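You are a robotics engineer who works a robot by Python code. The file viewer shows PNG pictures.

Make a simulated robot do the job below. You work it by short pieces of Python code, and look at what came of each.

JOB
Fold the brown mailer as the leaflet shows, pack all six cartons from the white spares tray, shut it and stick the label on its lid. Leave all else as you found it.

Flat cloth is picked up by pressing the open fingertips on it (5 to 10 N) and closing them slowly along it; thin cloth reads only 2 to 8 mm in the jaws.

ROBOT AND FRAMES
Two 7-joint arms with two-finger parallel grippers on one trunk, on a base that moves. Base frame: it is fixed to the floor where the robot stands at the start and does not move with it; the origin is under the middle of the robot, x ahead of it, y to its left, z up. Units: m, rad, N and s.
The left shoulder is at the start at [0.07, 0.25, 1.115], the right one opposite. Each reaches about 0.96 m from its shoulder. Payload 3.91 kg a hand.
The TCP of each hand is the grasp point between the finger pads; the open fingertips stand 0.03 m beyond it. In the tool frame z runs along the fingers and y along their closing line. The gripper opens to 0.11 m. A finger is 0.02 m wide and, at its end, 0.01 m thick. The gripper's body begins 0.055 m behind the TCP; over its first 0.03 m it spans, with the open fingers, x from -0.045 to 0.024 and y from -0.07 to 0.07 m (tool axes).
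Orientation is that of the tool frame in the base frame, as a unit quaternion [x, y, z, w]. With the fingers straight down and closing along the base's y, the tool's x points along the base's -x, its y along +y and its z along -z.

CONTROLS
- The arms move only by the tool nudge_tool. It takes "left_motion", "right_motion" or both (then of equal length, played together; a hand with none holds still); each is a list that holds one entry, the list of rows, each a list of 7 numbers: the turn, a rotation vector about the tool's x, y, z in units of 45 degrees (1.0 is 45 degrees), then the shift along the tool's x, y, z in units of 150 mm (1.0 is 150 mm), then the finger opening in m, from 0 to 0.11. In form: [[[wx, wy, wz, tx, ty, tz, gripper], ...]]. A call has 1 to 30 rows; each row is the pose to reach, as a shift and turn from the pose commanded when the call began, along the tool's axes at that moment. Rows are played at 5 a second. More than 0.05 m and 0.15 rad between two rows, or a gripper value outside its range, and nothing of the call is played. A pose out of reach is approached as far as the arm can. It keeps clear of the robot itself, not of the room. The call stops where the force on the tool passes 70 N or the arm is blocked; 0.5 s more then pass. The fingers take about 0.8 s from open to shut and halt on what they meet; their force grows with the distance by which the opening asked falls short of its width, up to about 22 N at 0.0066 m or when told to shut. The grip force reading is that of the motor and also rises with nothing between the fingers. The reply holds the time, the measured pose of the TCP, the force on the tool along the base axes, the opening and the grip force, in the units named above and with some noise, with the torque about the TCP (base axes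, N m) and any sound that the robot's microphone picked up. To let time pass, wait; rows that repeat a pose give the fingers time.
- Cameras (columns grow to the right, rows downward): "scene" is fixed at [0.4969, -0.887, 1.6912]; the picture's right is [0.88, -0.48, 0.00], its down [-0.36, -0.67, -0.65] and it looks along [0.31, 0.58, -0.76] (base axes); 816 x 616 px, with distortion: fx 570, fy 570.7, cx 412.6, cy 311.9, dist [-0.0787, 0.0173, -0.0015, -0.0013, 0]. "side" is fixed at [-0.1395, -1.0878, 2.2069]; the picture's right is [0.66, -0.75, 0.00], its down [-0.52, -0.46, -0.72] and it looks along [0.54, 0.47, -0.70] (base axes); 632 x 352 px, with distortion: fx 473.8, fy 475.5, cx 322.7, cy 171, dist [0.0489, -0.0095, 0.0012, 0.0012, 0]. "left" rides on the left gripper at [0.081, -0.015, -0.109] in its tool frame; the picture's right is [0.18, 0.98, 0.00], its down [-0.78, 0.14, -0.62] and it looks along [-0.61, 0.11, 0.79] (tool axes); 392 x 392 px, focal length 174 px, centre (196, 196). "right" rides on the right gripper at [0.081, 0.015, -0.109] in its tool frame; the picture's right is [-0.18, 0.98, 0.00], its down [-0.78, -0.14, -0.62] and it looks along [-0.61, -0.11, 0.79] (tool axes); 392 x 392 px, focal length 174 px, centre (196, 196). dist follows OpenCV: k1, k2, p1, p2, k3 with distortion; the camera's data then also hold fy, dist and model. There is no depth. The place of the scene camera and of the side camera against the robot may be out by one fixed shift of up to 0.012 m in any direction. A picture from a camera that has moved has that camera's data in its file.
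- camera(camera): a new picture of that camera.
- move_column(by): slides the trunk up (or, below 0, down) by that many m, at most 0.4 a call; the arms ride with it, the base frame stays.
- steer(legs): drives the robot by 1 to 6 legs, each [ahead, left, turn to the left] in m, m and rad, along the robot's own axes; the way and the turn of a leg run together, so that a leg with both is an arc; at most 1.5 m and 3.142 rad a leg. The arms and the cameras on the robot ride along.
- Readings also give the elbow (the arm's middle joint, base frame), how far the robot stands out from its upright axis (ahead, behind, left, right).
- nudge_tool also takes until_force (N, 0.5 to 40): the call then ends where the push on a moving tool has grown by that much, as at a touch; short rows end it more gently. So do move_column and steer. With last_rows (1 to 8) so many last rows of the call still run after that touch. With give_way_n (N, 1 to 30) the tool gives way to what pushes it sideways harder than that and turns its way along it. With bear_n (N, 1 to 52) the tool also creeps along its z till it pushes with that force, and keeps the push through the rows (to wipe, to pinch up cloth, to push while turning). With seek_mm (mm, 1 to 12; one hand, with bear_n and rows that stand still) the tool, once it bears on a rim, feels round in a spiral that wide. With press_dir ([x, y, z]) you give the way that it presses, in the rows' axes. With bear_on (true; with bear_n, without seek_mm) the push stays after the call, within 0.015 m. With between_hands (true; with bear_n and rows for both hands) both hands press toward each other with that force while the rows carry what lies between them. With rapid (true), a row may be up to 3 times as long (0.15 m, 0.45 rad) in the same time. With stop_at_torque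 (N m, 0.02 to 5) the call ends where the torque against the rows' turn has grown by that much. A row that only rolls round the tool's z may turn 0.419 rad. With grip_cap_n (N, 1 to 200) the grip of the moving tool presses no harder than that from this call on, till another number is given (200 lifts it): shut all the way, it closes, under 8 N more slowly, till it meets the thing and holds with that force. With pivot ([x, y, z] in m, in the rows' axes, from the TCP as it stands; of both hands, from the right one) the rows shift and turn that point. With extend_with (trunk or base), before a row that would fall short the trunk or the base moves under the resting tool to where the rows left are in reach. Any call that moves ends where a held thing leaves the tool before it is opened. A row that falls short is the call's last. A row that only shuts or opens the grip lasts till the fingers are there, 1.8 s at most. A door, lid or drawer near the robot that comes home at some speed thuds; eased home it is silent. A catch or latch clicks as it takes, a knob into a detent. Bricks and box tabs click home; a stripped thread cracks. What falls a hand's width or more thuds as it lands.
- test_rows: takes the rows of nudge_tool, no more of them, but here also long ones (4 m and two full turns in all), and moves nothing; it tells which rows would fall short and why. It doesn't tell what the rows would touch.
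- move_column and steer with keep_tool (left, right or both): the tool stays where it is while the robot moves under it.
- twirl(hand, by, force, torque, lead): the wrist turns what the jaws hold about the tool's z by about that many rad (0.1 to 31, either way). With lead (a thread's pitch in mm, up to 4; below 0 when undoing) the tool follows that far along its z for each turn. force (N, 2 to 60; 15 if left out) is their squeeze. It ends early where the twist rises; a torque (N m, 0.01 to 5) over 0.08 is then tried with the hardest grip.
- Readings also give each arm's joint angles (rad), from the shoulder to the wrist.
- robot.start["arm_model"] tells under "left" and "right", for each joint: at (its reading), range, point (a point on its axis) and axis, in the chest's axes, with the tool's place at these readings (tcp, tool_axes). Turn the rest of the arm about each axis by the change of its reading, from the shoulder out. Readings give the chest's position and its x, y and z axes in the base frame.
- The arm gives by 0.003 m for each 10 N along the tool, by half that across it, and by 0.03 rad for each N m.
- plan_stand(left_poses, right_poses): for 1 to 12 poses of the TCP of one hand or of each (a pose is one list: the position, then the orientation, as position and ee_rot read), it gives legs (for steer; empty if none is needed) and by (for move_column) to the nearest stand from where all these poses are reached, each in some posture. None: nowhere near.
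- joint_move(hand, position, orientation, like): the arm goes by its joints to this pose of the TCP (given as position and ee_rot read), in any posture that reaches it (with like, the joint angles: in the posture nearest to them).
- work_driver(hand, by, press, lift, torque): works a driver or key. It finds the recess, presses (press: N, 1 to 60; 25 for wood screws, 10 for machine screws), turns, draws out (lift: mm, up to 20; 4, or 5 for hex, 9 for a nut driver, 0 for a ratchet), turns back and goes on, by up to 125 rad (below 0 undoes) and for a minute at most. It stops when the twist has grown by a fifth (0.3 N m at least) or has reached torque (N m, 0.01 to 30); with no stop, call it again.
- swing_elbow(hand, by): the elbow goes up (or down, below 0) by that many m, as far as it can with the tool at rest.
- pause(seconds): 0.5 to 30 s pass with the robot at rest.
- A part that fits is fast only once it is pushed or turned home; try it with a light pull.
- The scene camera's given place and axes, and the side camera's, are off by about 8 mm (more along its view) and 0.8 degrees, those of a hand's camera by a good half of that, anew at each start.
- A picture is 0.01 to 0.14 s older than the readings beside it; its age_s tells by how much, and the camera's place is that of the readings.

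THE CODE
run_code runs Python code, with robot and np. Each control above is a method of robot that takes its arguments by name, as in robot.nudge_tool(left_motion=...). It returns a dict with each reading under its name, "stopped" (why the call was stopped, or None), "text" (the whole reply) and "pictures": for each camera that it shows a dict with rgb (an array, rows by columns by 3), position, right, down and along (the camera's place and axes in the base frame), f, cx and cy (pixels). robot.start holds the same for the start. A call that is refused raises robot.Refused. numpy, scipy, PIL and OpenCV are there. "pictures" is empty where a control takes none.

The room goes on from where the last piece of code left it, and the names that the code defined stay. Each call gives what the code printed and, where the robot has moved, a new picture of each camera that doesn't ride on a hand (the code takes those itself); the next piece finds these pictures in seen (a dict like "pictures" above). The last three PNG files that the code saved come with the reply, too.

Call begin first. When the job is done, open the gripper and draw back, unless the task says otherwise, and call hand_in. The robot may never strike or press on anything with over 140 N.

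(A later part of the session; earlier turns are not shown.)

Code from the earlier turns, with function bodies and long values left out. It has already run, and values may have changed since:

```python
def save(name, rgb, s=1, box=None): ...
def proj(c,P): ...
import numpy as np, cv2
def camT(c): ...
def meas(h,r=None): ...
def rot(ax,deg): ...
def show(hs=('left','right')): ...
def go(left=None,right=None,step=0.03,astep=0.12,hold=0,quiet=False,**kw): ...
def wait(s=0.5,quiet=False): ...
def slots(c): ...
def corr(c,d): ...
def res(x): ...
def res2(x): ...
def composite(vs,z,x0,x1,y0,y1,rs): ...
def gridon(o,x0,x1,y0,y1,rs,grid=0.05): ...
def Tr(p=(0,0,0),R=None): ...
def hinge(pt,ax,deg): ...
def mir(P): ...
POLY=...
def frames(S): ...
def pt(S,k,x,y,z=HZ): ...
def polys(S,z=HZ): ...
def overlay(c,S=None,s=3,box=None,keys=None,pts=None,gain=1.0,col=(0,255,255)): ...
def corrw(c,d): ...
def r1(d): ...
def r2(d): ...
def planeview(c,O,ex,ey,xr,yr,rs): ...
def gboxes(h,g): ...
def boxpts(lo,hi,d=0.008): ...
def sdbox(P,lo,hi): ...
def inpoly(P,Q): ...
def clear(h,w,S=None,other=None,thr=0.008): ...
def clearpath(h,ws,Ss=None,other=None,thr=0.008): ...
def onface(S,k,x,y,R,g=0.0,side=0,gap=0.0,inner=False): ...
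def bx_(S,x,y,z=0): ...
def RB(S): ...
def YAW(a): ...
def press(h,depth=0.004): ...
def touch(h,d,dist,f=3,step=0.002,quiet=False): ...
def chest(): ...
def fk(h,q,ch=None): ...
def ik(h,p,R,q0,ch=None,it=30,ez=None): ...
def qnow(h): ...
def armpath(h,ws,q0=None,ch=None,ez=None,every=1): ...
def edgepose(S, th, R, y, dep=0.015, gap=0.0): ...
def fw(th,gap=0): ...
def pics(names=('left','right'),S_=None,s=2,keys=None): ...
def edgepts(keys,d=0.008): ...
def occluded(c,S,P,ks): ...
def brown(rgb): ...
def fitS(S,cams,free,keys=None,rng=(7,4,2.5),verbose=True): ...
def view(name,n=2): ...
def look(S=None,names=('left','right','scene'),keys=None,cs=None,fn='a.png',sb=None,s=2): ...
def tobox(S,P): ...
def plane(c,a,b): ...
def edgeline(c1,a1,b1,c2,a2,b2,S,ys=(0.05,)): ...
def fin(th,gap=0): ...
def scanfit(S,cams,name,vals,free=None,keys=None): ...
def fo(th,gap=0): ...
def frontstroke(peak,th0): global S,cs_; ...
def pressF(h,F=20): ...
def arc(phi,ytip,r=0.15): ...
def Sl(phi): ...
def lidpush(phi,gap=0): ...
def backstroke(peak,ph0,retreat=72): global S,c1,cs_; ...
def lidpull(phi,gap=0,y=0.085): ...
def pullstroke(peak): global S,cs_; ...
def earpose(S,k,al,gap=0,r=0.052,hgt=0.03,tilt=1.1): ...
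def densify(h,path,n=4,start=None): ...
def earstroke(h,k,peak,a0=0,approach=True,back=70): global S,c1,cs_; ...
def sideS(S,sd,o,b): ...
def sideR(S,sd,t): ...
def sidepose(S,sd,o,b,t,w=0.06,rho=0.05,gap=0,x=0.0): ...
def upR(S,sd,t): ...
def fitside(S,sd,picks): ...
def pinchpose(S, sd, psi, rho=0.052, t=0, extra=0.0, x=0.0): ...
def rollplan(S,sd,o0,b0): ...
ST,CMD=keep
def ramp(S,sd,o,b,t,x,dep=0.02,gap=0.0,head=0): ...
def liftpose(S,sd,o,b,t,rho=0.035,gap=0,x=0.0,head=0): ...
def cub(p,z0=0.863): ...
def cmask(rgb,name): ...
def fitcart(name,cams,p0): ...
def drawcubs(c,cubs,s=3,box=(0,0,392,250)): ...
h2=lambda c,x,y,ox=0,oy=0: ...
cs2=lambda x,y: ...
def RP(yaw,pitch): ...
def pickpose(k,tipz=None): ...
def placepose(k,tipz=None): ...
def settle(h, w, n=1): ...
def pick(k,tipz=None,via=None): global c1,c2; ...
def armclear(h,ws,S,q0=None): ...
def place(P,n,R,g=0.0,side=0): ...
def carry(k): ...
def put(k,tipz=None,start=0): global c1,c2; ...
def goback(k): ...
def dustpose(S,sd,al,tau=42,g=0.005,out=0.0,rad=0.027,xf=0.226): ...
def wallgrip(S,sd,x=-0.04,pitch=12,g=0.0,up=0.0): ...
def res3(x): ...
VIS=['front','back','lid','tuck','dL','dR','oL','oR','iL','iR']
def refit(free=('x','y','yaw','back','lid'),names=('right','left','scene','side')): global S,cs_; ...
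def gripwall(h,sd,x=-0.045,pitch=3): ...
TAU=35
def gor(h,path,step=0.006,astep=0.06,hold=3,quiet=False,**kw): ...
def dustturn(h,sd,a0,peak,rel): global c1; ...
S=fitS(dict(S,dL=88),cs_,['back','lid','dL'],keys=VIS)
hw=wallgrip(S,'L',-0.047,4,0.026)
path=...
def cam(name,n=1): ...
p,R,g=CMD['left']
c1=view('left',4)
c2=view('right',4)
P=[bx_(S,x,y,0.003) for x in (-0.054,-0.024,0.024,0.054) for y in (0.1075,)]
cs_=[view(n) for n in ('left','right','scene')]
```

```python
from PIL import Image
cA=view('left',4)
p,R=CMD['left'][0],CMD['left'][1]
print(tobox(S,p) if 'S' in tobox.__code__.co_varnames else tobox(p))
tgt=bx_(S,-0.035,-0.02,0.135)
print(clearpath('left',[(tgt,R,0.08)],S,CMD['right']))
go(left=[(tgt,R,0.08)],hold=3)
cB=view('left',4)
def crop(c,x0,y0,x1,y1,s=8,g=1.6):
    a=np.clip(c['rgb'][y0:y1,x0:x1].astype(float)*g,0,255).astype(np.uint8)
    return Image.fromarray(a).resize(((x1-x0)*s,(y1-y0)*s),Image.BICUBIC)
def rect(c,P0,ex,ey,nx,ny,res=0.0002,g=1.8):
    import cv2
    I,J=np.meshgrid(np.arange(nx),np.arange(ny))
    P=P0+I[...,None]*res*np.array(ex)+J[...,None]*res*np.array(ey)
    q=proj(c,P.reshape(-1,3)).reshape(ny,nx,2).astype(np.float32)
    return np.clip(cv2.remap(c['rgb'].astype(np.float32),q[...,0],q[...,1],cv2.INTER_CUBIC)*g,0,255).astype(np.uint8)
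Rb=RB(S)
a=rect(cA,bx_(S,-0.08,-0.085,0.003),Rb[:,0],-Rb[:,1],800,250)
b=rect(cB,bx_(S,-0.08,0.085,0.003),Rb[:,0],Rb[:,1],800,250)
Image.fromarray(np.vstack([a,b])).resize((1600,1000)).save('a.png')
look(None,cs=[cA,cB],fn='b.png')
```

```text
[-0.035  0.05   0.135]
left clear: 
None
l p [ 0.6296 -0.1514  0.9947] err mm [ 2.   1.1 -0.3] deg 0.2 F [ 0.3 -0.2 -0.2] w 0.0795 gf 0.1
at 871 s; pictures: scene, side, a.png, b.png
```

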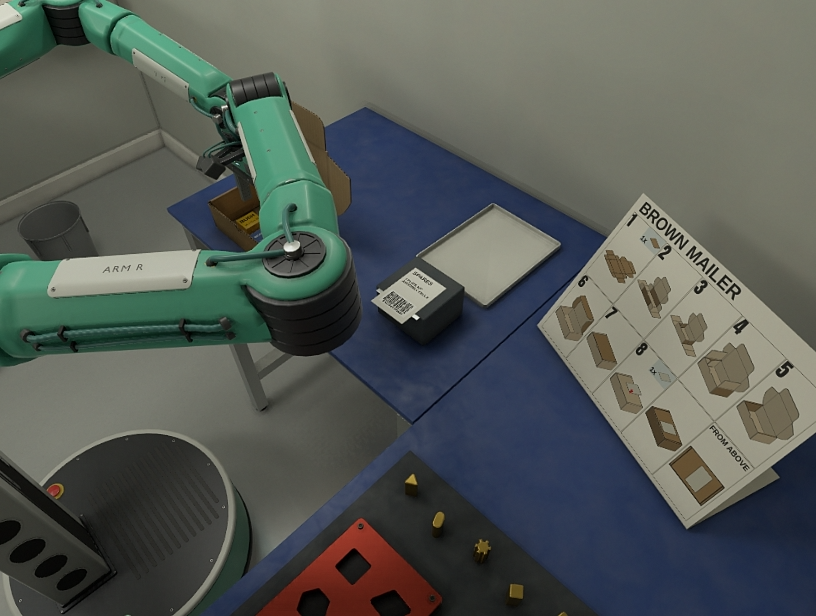

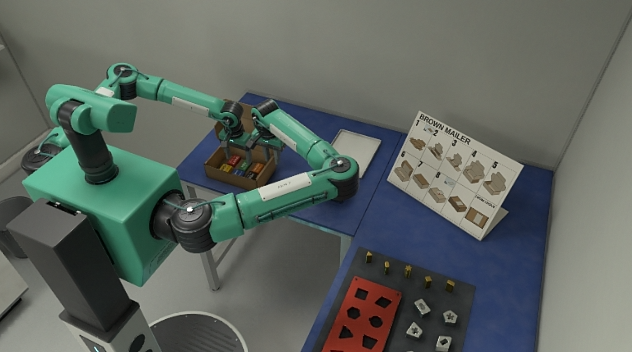

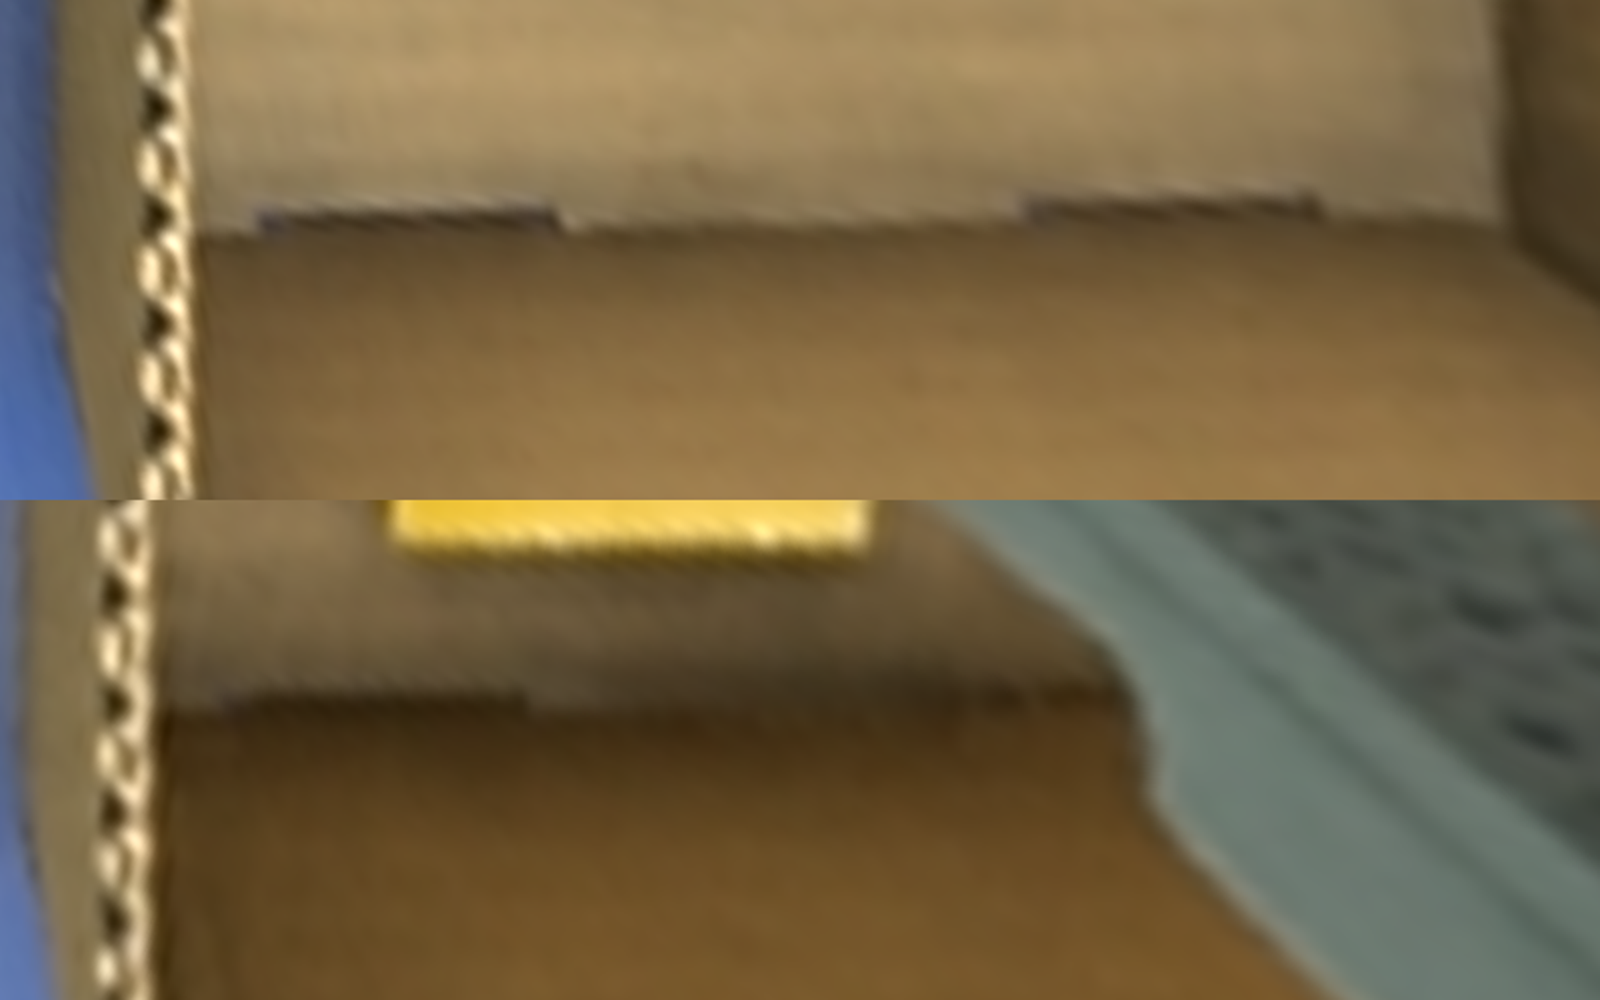

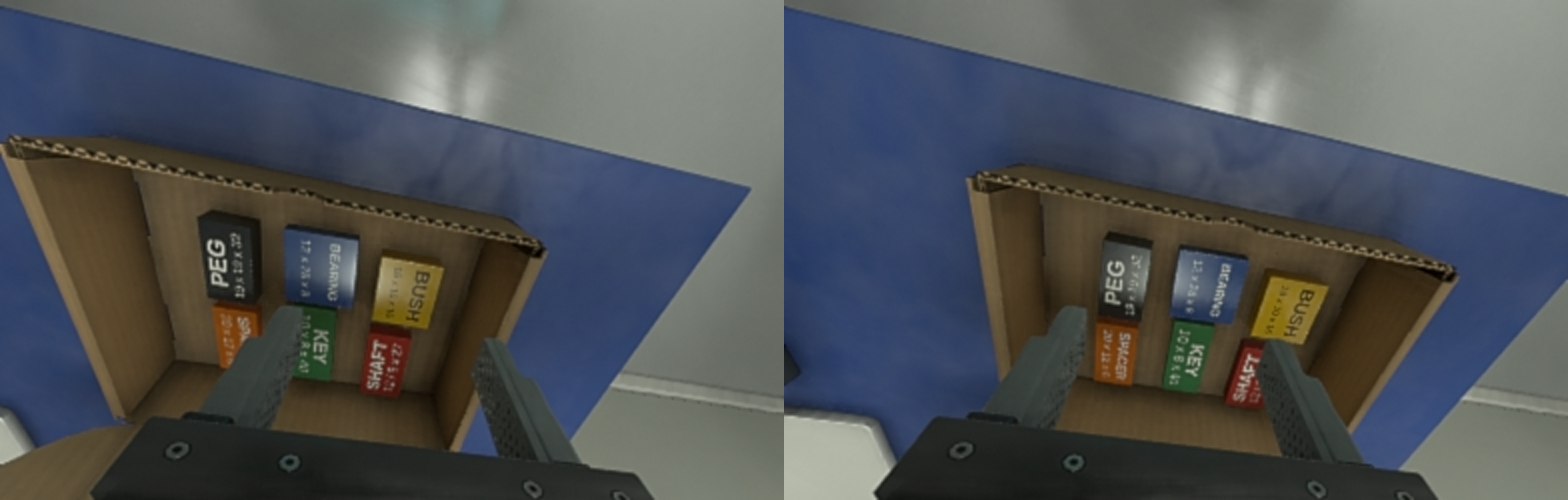

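```python
S=fitS(S,[cA,cB,view('right'),view('scene')],['x','y','yaw'],keys=VIS)
print({k:round(S[k],4) for k in ('x','y','yaw','back','lid')})
def gripwall2(h,sd,x=-0.045,pitch=3,up=0.0):
    hw=wallgrip(S,sd,x,pitch,0.026,up)
    go(**{h:[(hw[0]+[0,0,0.065-up],hw[1],0.026)]},quiet=True,hold=2)
    e=meas(h)[0]-CMD[h][0]; e[2]=0
    go(**{h:[(hw[0]-e,hw[1],0.026)]},step=0.008,until_force=4,quiet=True)
    return go(**{h:[(None,None,0.0)]},hold=6,grip_cap_n=200)
hw=wallgrip(S,'L',-0.047,4,0.026,-0.016)
print(clearpath('left',[(hw[0]+[0,0,0.081],hw[1],0.026),hw],S,CMD['right']))
r=gripwall2('left','L',-0.047,4,-0.016)
print(r['text'][-600:])
```

```text
fit n=231 med=0.47 x=0.6629 y=-0.1299 yaw=1.6(0.1)
{'x': 0.6629, 'y': -0.1299, 'yaw': 1.5526, 'back': 87.5, 'lid': -0.5}
left clear: f+/oL 7@1, F+/oL 7@1, F+/sL 7@1, F-/sL 8@1, f-/iL 8@1, F-/iL 8@1
None
l p [ 0.6133 -0.016   0.8993] err mm [ 2.7 -0.1 -2.7] deg 0.3 F [-0.2 -0.3  0. ] w 0.0093 gf 22.4
7, 0.003, 0.025]
right_wrist_force: [0.0, 0.0, -0.8]
right_mean force: [-0.08, 0.12, 0.05]
right_torque: [-0.01, 0.01, 0.04]
right_width: 0.028
right_grasp_force: 0.1
right_joint angles: [1.662, 0.801, -1.609, 1.96, -1.553, 1.548, -2.019]
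right_elbow: [0.5796, -0.5097, 1.2812]
left joints allow a turn about the tool's z of: [1.222, -4.887]
trunk travel left (down, up): [-0.692, 0.248]
robot x, y, heading: [0.0853, -0.11, 0.292]
stands out: [0.605, 0.29, 0.51, 0.594]
chest position: [0.0891, -0.1075, 1.2561]
chest axes: [[0.959, 0.2835, -0.0042], [-0.2835, 0.959, 0.0004], [0.0041, 0.0008, 1.0]]
at 878 s; pictures: scene, side
```

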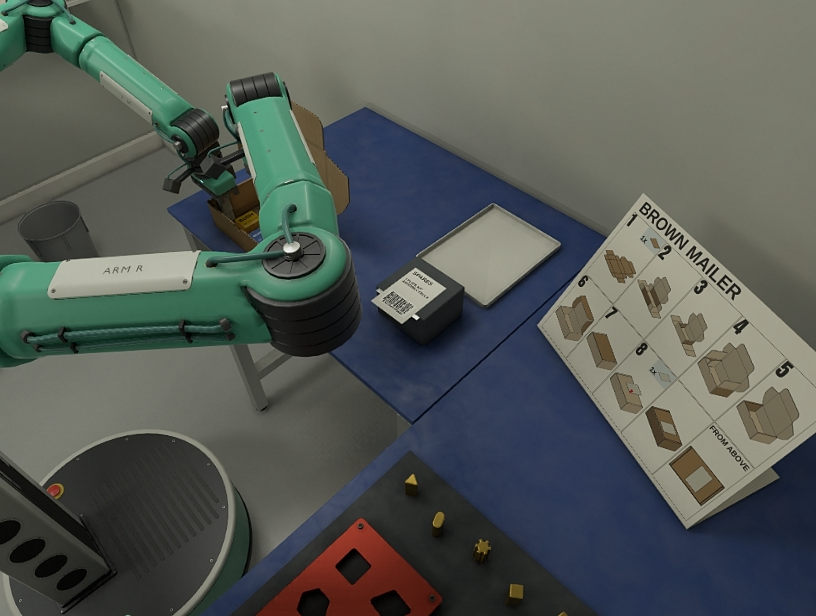

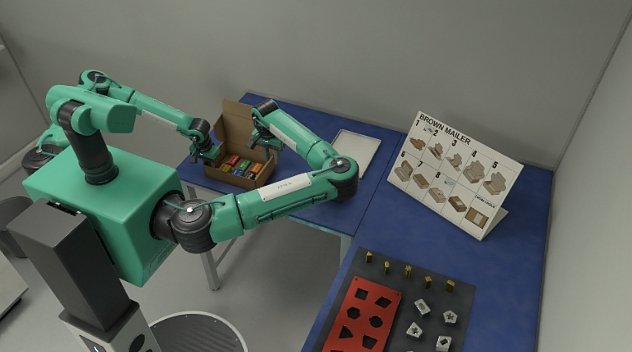

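```python
cs_=refit(('x','y','yaw','lid','dR'),('right','scene','side','left'))
print(TAU)
w0=dustpose(S,'R',0,TAU,0.026,0.07,0.029); w1=dustpose(S,'R',0,TAU,0.026,0,0.029)
print(np.round(w0[0],3),np.round(w0[1],2)); print(np.round(CMD['right'][0],3),np.round(CMD['right'][1],2))
turn=[dustpose(S,'R',al,TAU,0.0055,0,0.029) for al in (15,30,45,60,75,90,105,126)]
mid=(np.array([0.68,-0.40,1.16]),w0[1],0.026)
ws=[mid,w0,w1]
clearpath('right',ws,S,CMD['left'])
print(armpath('right',densify('right',ws+turn) if False else ws+turn))
print(armclear('right',ws+turn,S))
look(S,cs=cs_[:2])
```

```text
fit n=238 med=0.45 x=0.6659 y=-0.1293 yaw=2.6(0.2) lid=0.2(0.3) dR=5.7(0.8)
35
[ 0.758 -0.315  1.095] [[-0.01  1.   -0.06]
 [ 0.82  0.05  0.57]
 [ 0.57 -0.04 -0.82]]
[ 0.59  -0.325  1.09 ] [[-1.   -0.03  0.05]
 [-0.03  1.   -0.  ]
 [-0.05 -0.   -1.  ]]
right clear: f-/dR 6@2, F-/dR 5@2
0 [ 1.63  0.92 -1.5   1.5  -1.    1.41 -1.05] elb [ 0.37 -0.69  1.27]  
1 [ 1.54  0.64 -1.53  1.22 -1.04  1.32 -1.1 ] elb [ 0.45 -0.61  1.25]  
2 [ 1.47  0.59 -1.56  1.24 -1.08  1.21 -1.08] elb [ 0.46 -0.59  1.22]  
3 [ 1.5   0.67 -1.62  1.42 -1.19  1.02 -0.74] elb [ 0.44 -0.61  1.23]  
4 [ 1.56  0.71 -1.71  1.57 -1.37  0.86 -0.32] elb [ 0.43 -0.63  1.25]  
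5 [ 1.64  0.71 -1.81  1.69 -1.62  0.79  0.18] elb [ 0.43 -0.63  1.27]  
6 [ 1.68  0.68 -1.87  1.77 -1.87  0.84  0.68] elb [ 0.44 -0.62  1.29]  
7 [ 1.69  0.61 -1.87  1.81 -2.04  0.98  1.08] elb [ 0.45 -0.6   1.29]  
8 [ 1.69  0.53 -1.87  1.8  -2.11  1.16  1.39] elb [ 0.47 -0.57  1.29]  
9 [ 1.68  0.43 -1.86  1.75 -2.1   1.33  1.64] elb [ 0.49 -0.53  1.29]  
10 [ 1.66  0.29 -1.84  1.6  -2.04  1.54  1.92] elb [ 0.5  -0.48  1.29]  
[ 1.6592  0.2935 -1.8368  1.5964 -2.0371  1.5383  1.9248]
(np.float64(0.088), 10)
at 878 s; pictures: a.png
```

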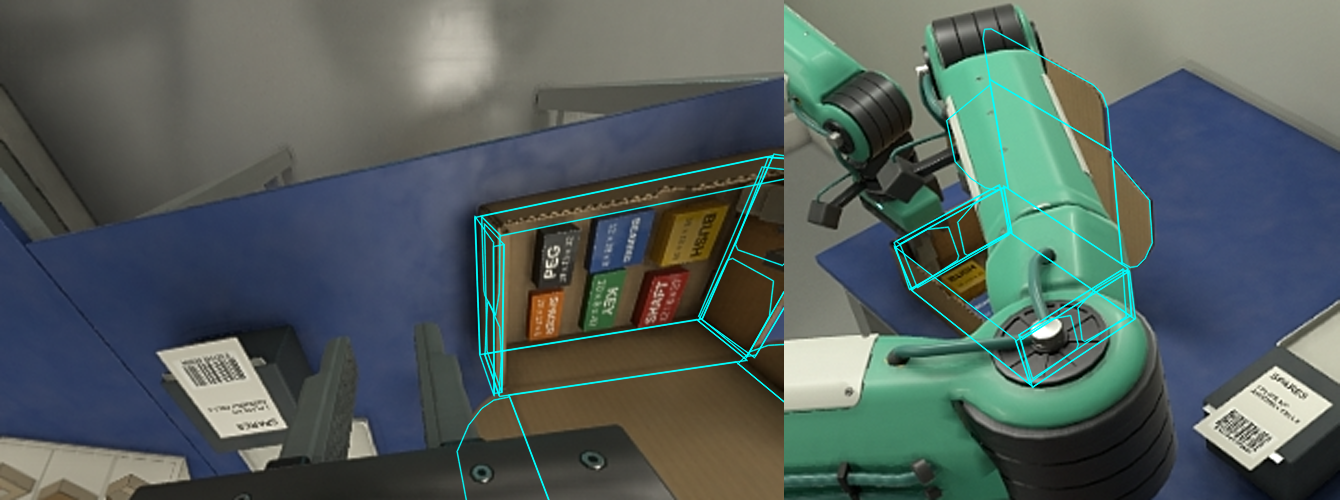

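```python
S.update(x=0.663,y=-0.130,yaw=1.6,lid=-0.5,dR=0)
w0=dustpose(S,'R',0,TAU,0.026,0.07,0.029)
go(right=[mid,w0],hold=3)
cs_=refit(('x','y','yaw','lid'),('right','scene','side','left'))
look(S,cs=cs_[:2]+cs_[3:])
```

```text
r p [ 0.7553 -0.3165  1.0943] err mm [ 1.4  0.3 -0.8] deg 0.4 F [0.4 0.2 0.1] w 0.0270 gf 0.1
fit n=329 med=0.44 x=0.6625 y=-0.1257 yaw=1.5(0.1) lid=-0.9(0.1)
at 883 s; pictures: scene, side, a.png
```

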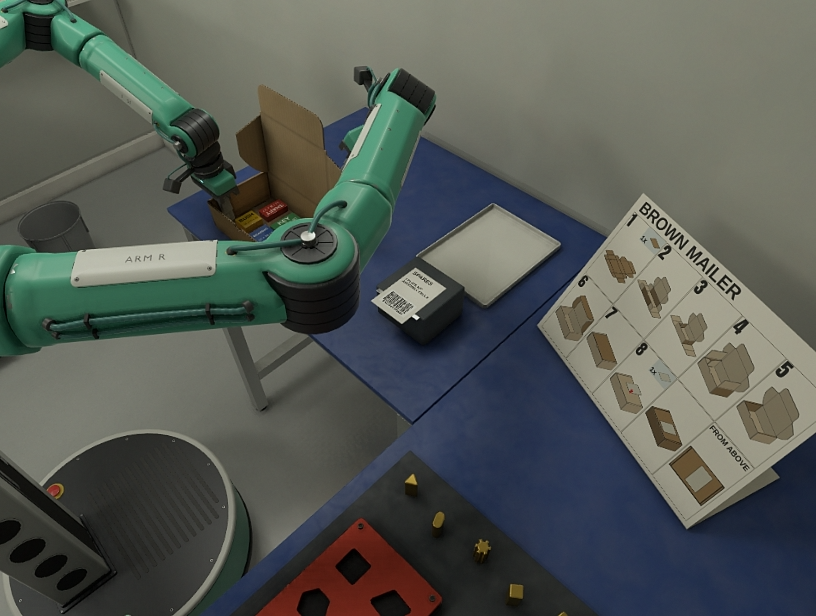

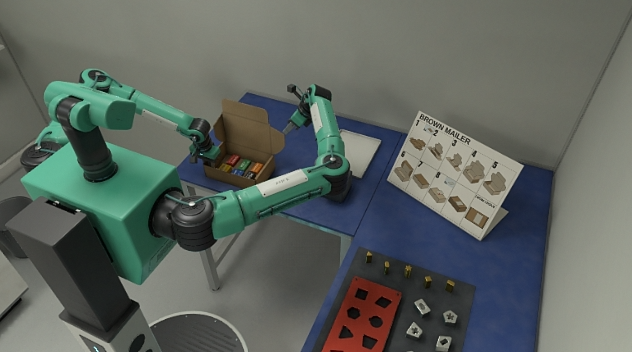

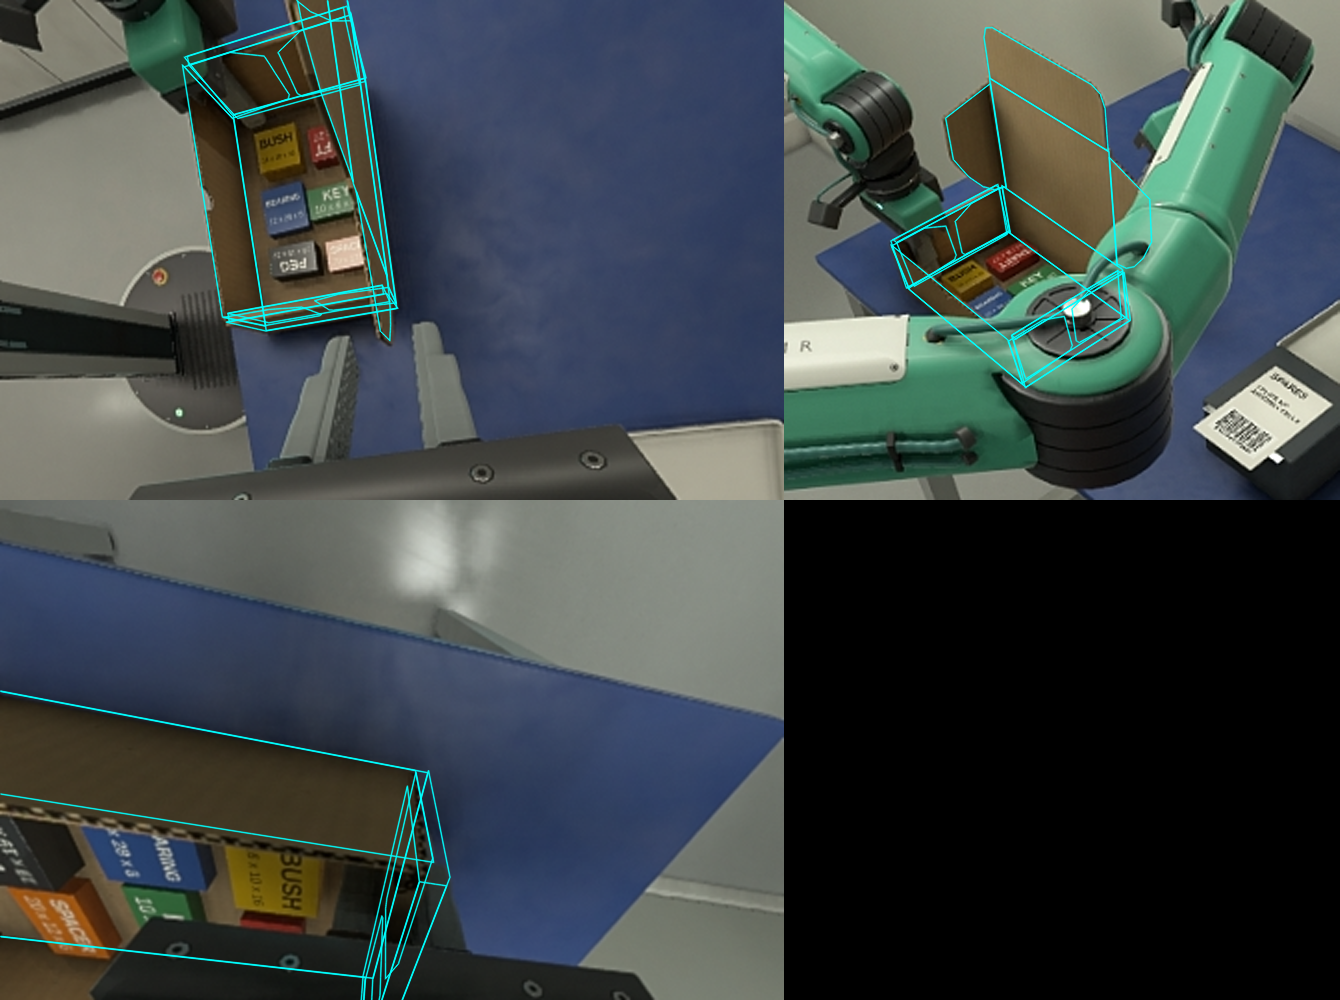

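```python
S['y']=-0.128
w1=dustpose(S,'R',0,TAU,0.026,0,0.029)
r=go(right=[w1],step=0.008,until_force=3,hold=2)
c0=view('right')
if not r['stopped']:
    go(right=[(None,None,0.0055)],hold=5)
    dustturn('right','R',0,126,88)
    show()
    look(S,cs=[c0,c1,view('right'),view('scene')])
```

```text
r p [ 0.7484 -0.2747  1.0375] err mm [-1.3  0.3 -0.3] deg 0.3 F [-0.3  0.4  0. ] w 0.0270 gf 0.0
r p [ 0.7485 -0.2742  1.0374] err mm [-1.1  0.8 -0.4] deg 0.3 F [-0.  -0.1  0. ] w 0.0061 gf 0.0
r p [ 0.7108 -0.2019  1.0407] err mm [0.3 0.8 0.7] deg 0.2 F [-0.  -2.   0.2] w 0.0057 gf 0.6
l p [ 0.6118 -0.0149  0.8998] err mm [ 1.1  1.  -2.2] deg 0.3 F [-0.   1.8  0. ] w 0.0093 gf 22.1
r p [ 0.7108 -0.2019  1.0407] err mm [0.3 0.8 0.7] deg 0.2 F [-0.  -2.   0.2] w 0.0057 gf 0.6
r p [ 0.7028 -0.2309  1.0418] err mm [0.4 0.8 1.2] deg 0.2 F [-0.5  0.3  0.1] w 0.0054 gf 0.2
l p [ 0.6117 -0.0154  0.8997] err mm [ 1.1  0.5 -2.3] deg 0.1 F [-0.3  0.  -0.2] w 0.0093 gf 22.0
r p [ 0.7026 -0.2308  1.0417] err mm [0.2 0.8 1.1] deg 0.2 F [-0.3  0.1  0. ] w 0.0337 gf 0.1
at 903 s; pictures: scene, side, a.png
```

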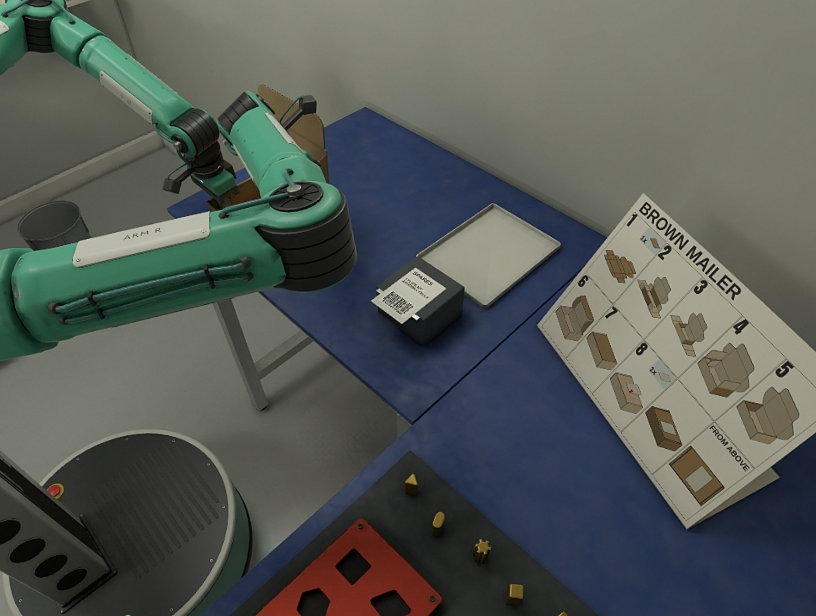

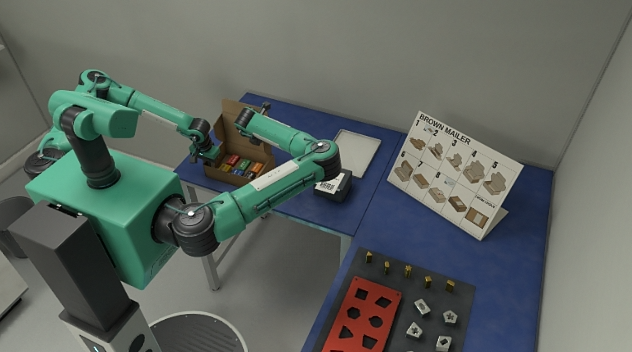

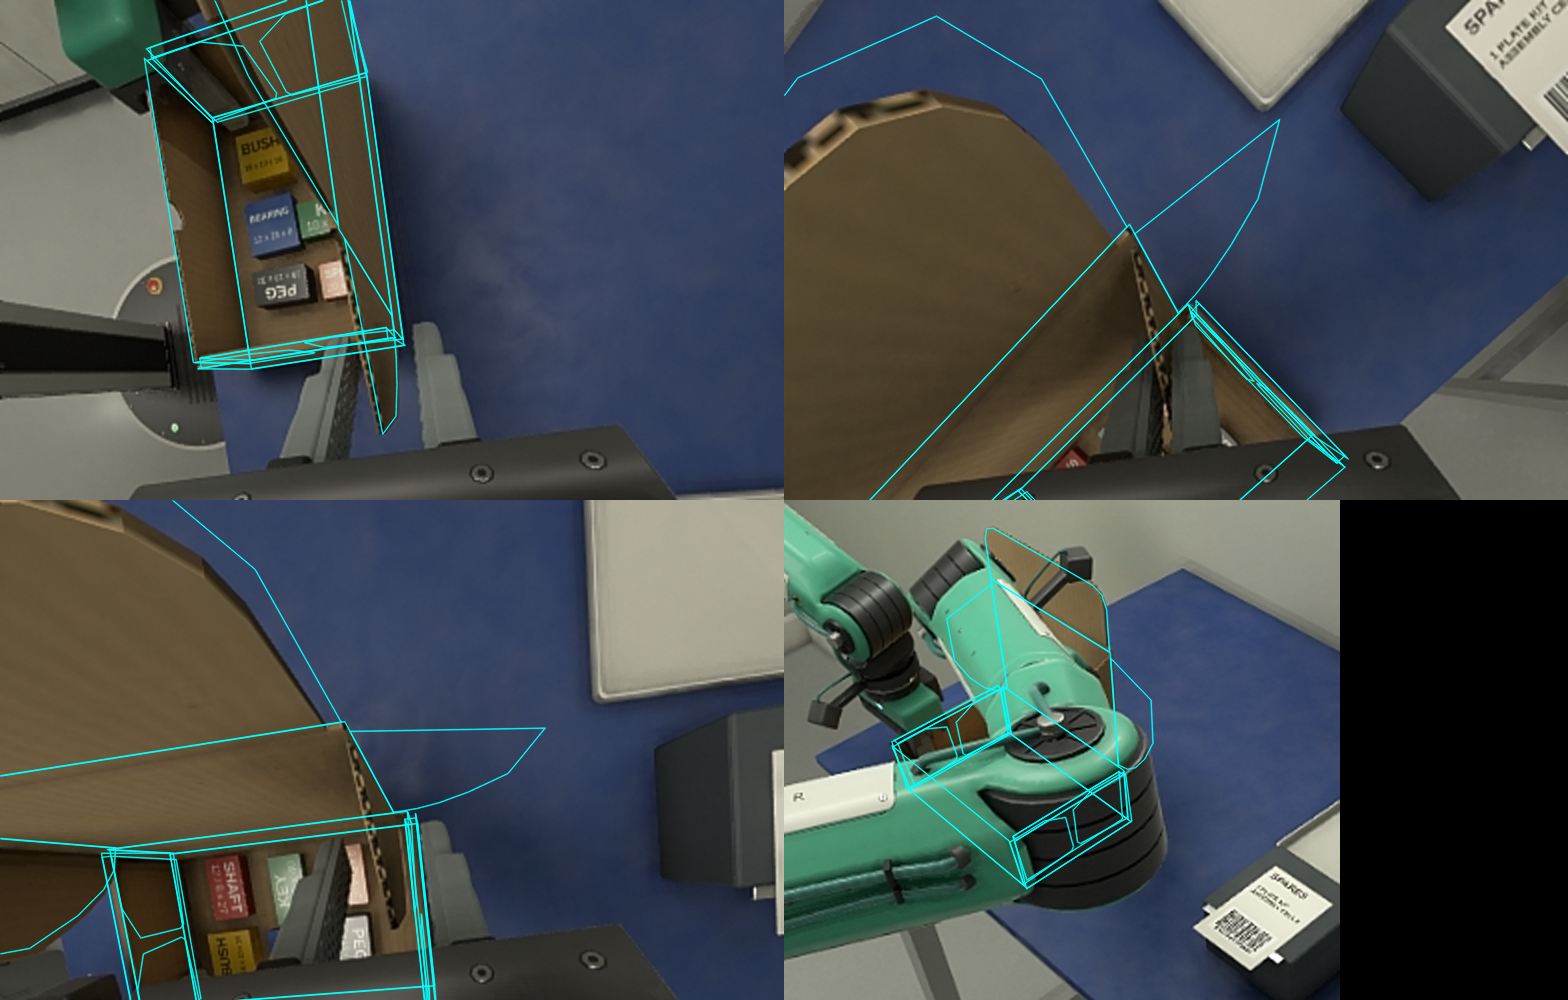

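```python
S['dR']=85
c=view('right',4)
for d in (78,82,86,90):
    pass
S2=fitS(S,[c],['y','dR','dL','tuck'],keys=VIS)
im=overlay(c,S2,3,None,['dR','dL','lid','tuck','iR','oR'],None,1.4)
try:
    save(im,'a.png')
except Exception as e:
    print(e, type(im))
```

```text
fit n=53 med=0.21 y=-0.1288 dR=85.3(0.6) dL=93.5(1.5) tuck=0.0(35.0)
invalid literal for int() with base 10: np.str_('a.png') <class 'numpy.ndarray'>
at 903 s; pictures: none, as the robot has not moved
```

```python
Image.fromarray(im).save('a.png')
for k in ('dR','tuck','lid'):
    print(k,np.round(POLY[k],4).tolist())
```

```text
dR [[0.147, -0.103], [0.15, -0.119], [0.16, -0.133], [0.18, -0.149], [0.209, -0.164], [0.261, -0.164], [0.281, -0.103]]
tuck [[0.2875, -0.102], [0.2875, 0.102], [0.335, 0.102], [0.348, 0.096], [0.353, 0.083], [0.353, -0.083], [0.348, -0.096], [0.335, -0.102]]
lid [[0.1445, -0.103], [0.1445, 0.103], [0.2875, 0.103], [0.2875, -0.103]]
at 903 s; pictures: a.png
```

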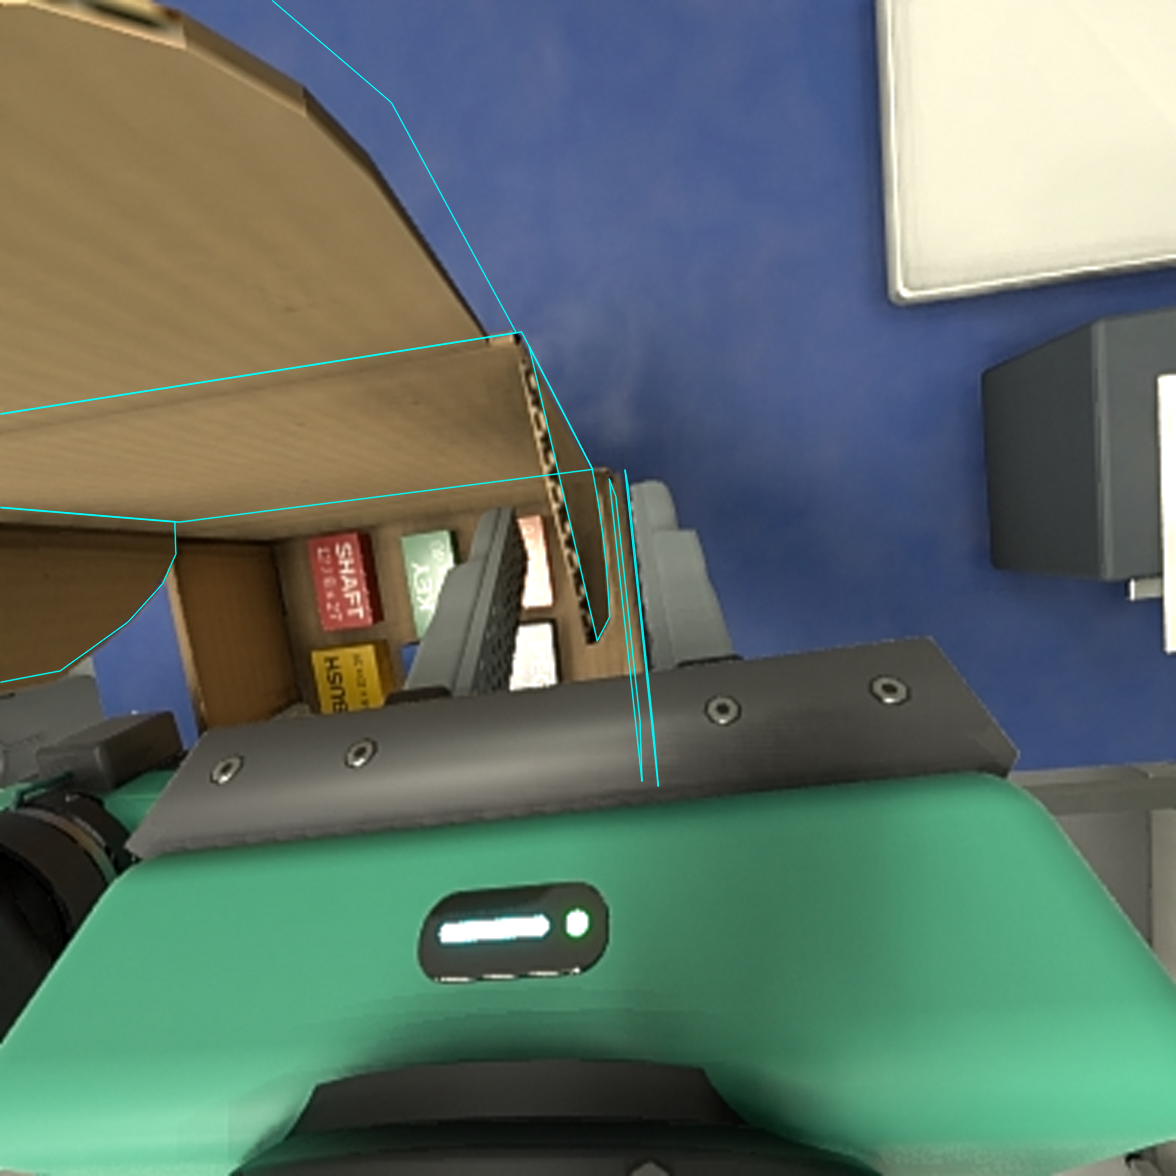

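```python
S['dR']=85.3; S['y']=-0.1285
for al in (126,132,136):
    Sx=dict(S,dR=al); w=dustpose(S,'R',al,TAU,0.0055,0,0.029)
    print(al, clear('right',w,Sx) if False else '')
    old=CMD['right']; CMD['right']=w
    clearpath('right',[w],Sx,CMD['left'],0.012)
    CMD['right']=old
```

```text
126 
right clear: f-/lid 8@0, f+/dR 1@0, f-/dR 1@0, F+/dR 1@0, F-/dR 1@0
132 
right clear: f-/lid 6@0, body/tuck 4@0, f+/dR 1@0, f-/dR 1@0, F+/dR 1@0, F-/dR 1@0, ball/other.ball 18@0
136 
right clear: f-/lid 4@0, F-/lid 10@0, body/tuck -0@0, f+/dR 1@0, f-/dR 1@0, F+/dR 1@0, F-/dR 1@0
at 903 s; pictures: none, as the robot has not moved
```

```python
old=CMD['right']
for tau,rad,xf in ((35,0.036,0.226),(40,0.033,0.226),(40,0.036,0.23),(45,0.033,0.226),(38,0.038,0.232)):
    al=135
    Sx=dict(S,dR=al); w=dustpose(S,'R',al,tau,0.0055,0,rad,xf)
    print(tau,rad,xf)
    CMD['right']=w
    clearpath('right',[w],Sx,CMD['left'],0.012)
CMD['right']=old
```

```text
35 0.036 0.226
right clear: f-/lid 9@0, body/tuck 5@0, f+/dR 1@0, f-/dR 1@0, F+/dR 1@0, F-/dR 1@0, ball/other.ball 14@0
40 0.033 0.226
right clear: f-/lid 8@0, body/tuck 7@0, f+/dR 1@0, f-/dR 1@0, F+/dR 1@0, F-/dR 1@0, neck/other.ball 12@0, ball/other.ball 2@0
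40 0.036 0.23
right clear: f-/lid 10@0, body/tuck 9@0, f+/dR 1@0, f-/dR 1@0, F+/dR 1@0, F-/dR 1@0, neck/other.ball 11@0, ball/other.ball 3@0
45 0.033 0.226
right clear: f-/lid 8@0, f+/dR 1@0, f-/dR 1@0, F+/dR 1@0, F-/dR 1@0, neck/other.ball 5@0, ball/other.ball -8@0
38 0.038 0.232
right clear: f-/lid 11@0, body/tuck 9@0, f+/dR 1@0, f-/dR 1@0, F+/dR 1@0, F-/dR 1@0, neck/other.ball 17@0, ball/other.ball 7@0
at 903 s; pictures: none, as the robot has not moved
```

```python
rad=0.037
go(right=[dustpose(S,'R',86,35,0.02,0,rad)],step=0.008,hold=1,quiet=True)
go(right=[(None,None,0.0055)],hold=4,quiet=True)
gor('right',[dustpose(S,'R',al,35,0.0055,0,rad) for al in (100,112,124,134)],hold=5); c1=view('right')
gor('right',[dustpose(S,'R',al,35,0.0055,0,rad) for al in (122,110,100,92)],hold=2)
gor('right',[dustpose(S,'R',92,35,0.034,0,rad)],hold=4,quiet=True)
c=view('right',4)
S['dR']=91
S2=fitS(S,[c],['y','dR','dL'],keys=VIS)
look(S2,cs=[c1,c])
```

```text
r p [ 0.7098 -0.1913  1.0407] err mm [1.2 1.4 0.6] deg 0.3 F [-0.3 -1.8  0.3] w 0.0054 gf 0.8
r p [ 0.6946 -0.2276  1.04  ] err mm [ 0.2  1.2 -1.1] deg 0.2 F [ 0.3  0.1 -0. ] w 0.0051 gf 0.2
fit n=58 med=0.51 y=-0.1273 dR=87.8(0.6) dL=97.3(1.5)
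at 914 s; pictures: scene, side, a.png
```

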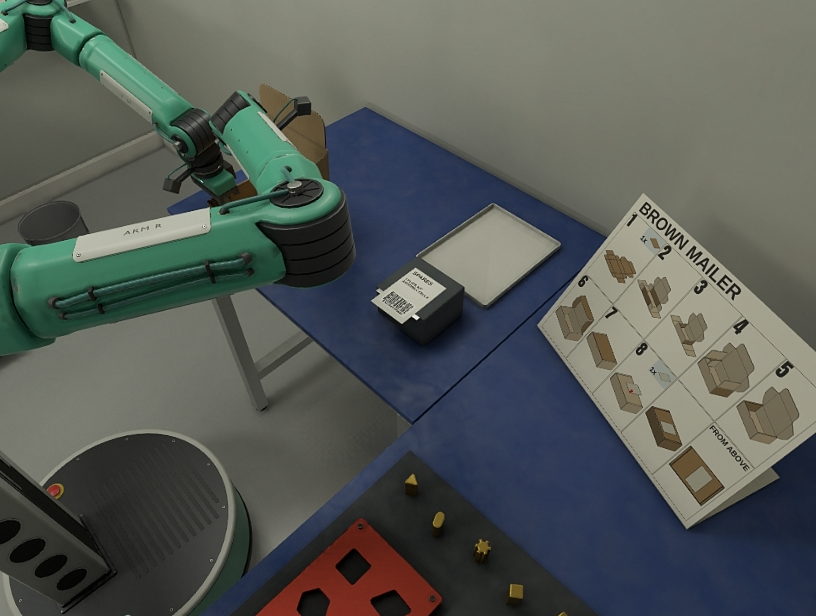

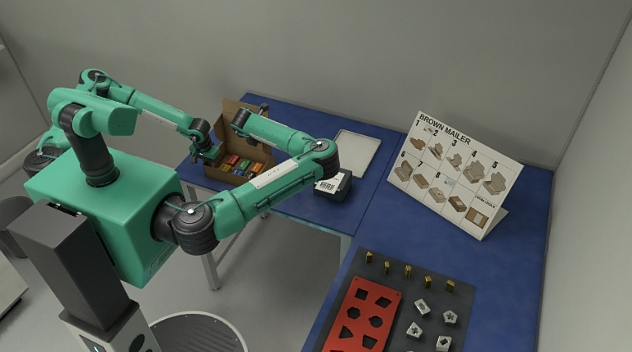

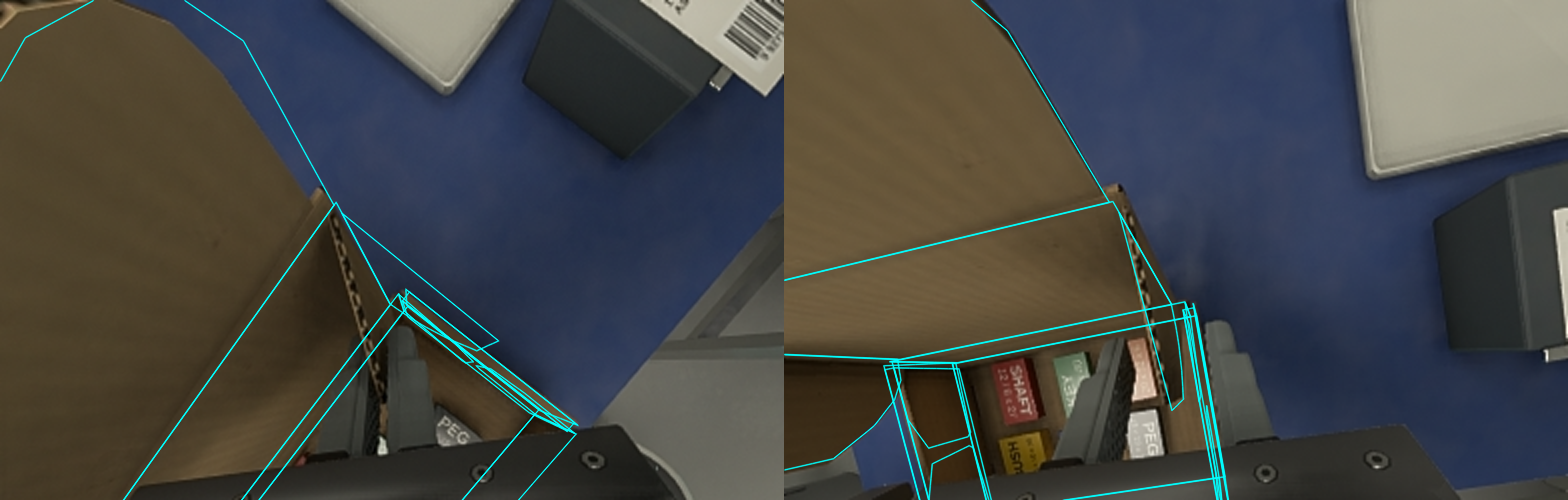

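```python
S['dR']=90; S['lid']=-2.5
ws=[dustpose(S,'R',90,35,0.034,0.075,rad)]
clearpath('right',ws,S,CMD['left'],0.01)
go(right=ws,step=0.015,hold=3)
c2=view('right',4)
cs_=[c,c2,view('scene'),view('side')]
S2=fitS(S,cs_,['y','lid','dR','dL'],keys=VIS)
look(S2,cs=[c,c2,cs_[2]])
```

```text
right clear: 
r p [ 0.6588 -0.2308  1.1078] err mm [-1.1  0.8  0.5] deg 0.2 F [ 0.  -0.2 -0.1] w 0.0339 gf 0.1
fit n=253 med=0.44 y=-0.1281 lid=-1.6(0.1) dR=89.8(0.5) dL=93.4(1.4)
at 915 s; pictures: scene, side, a.png
```

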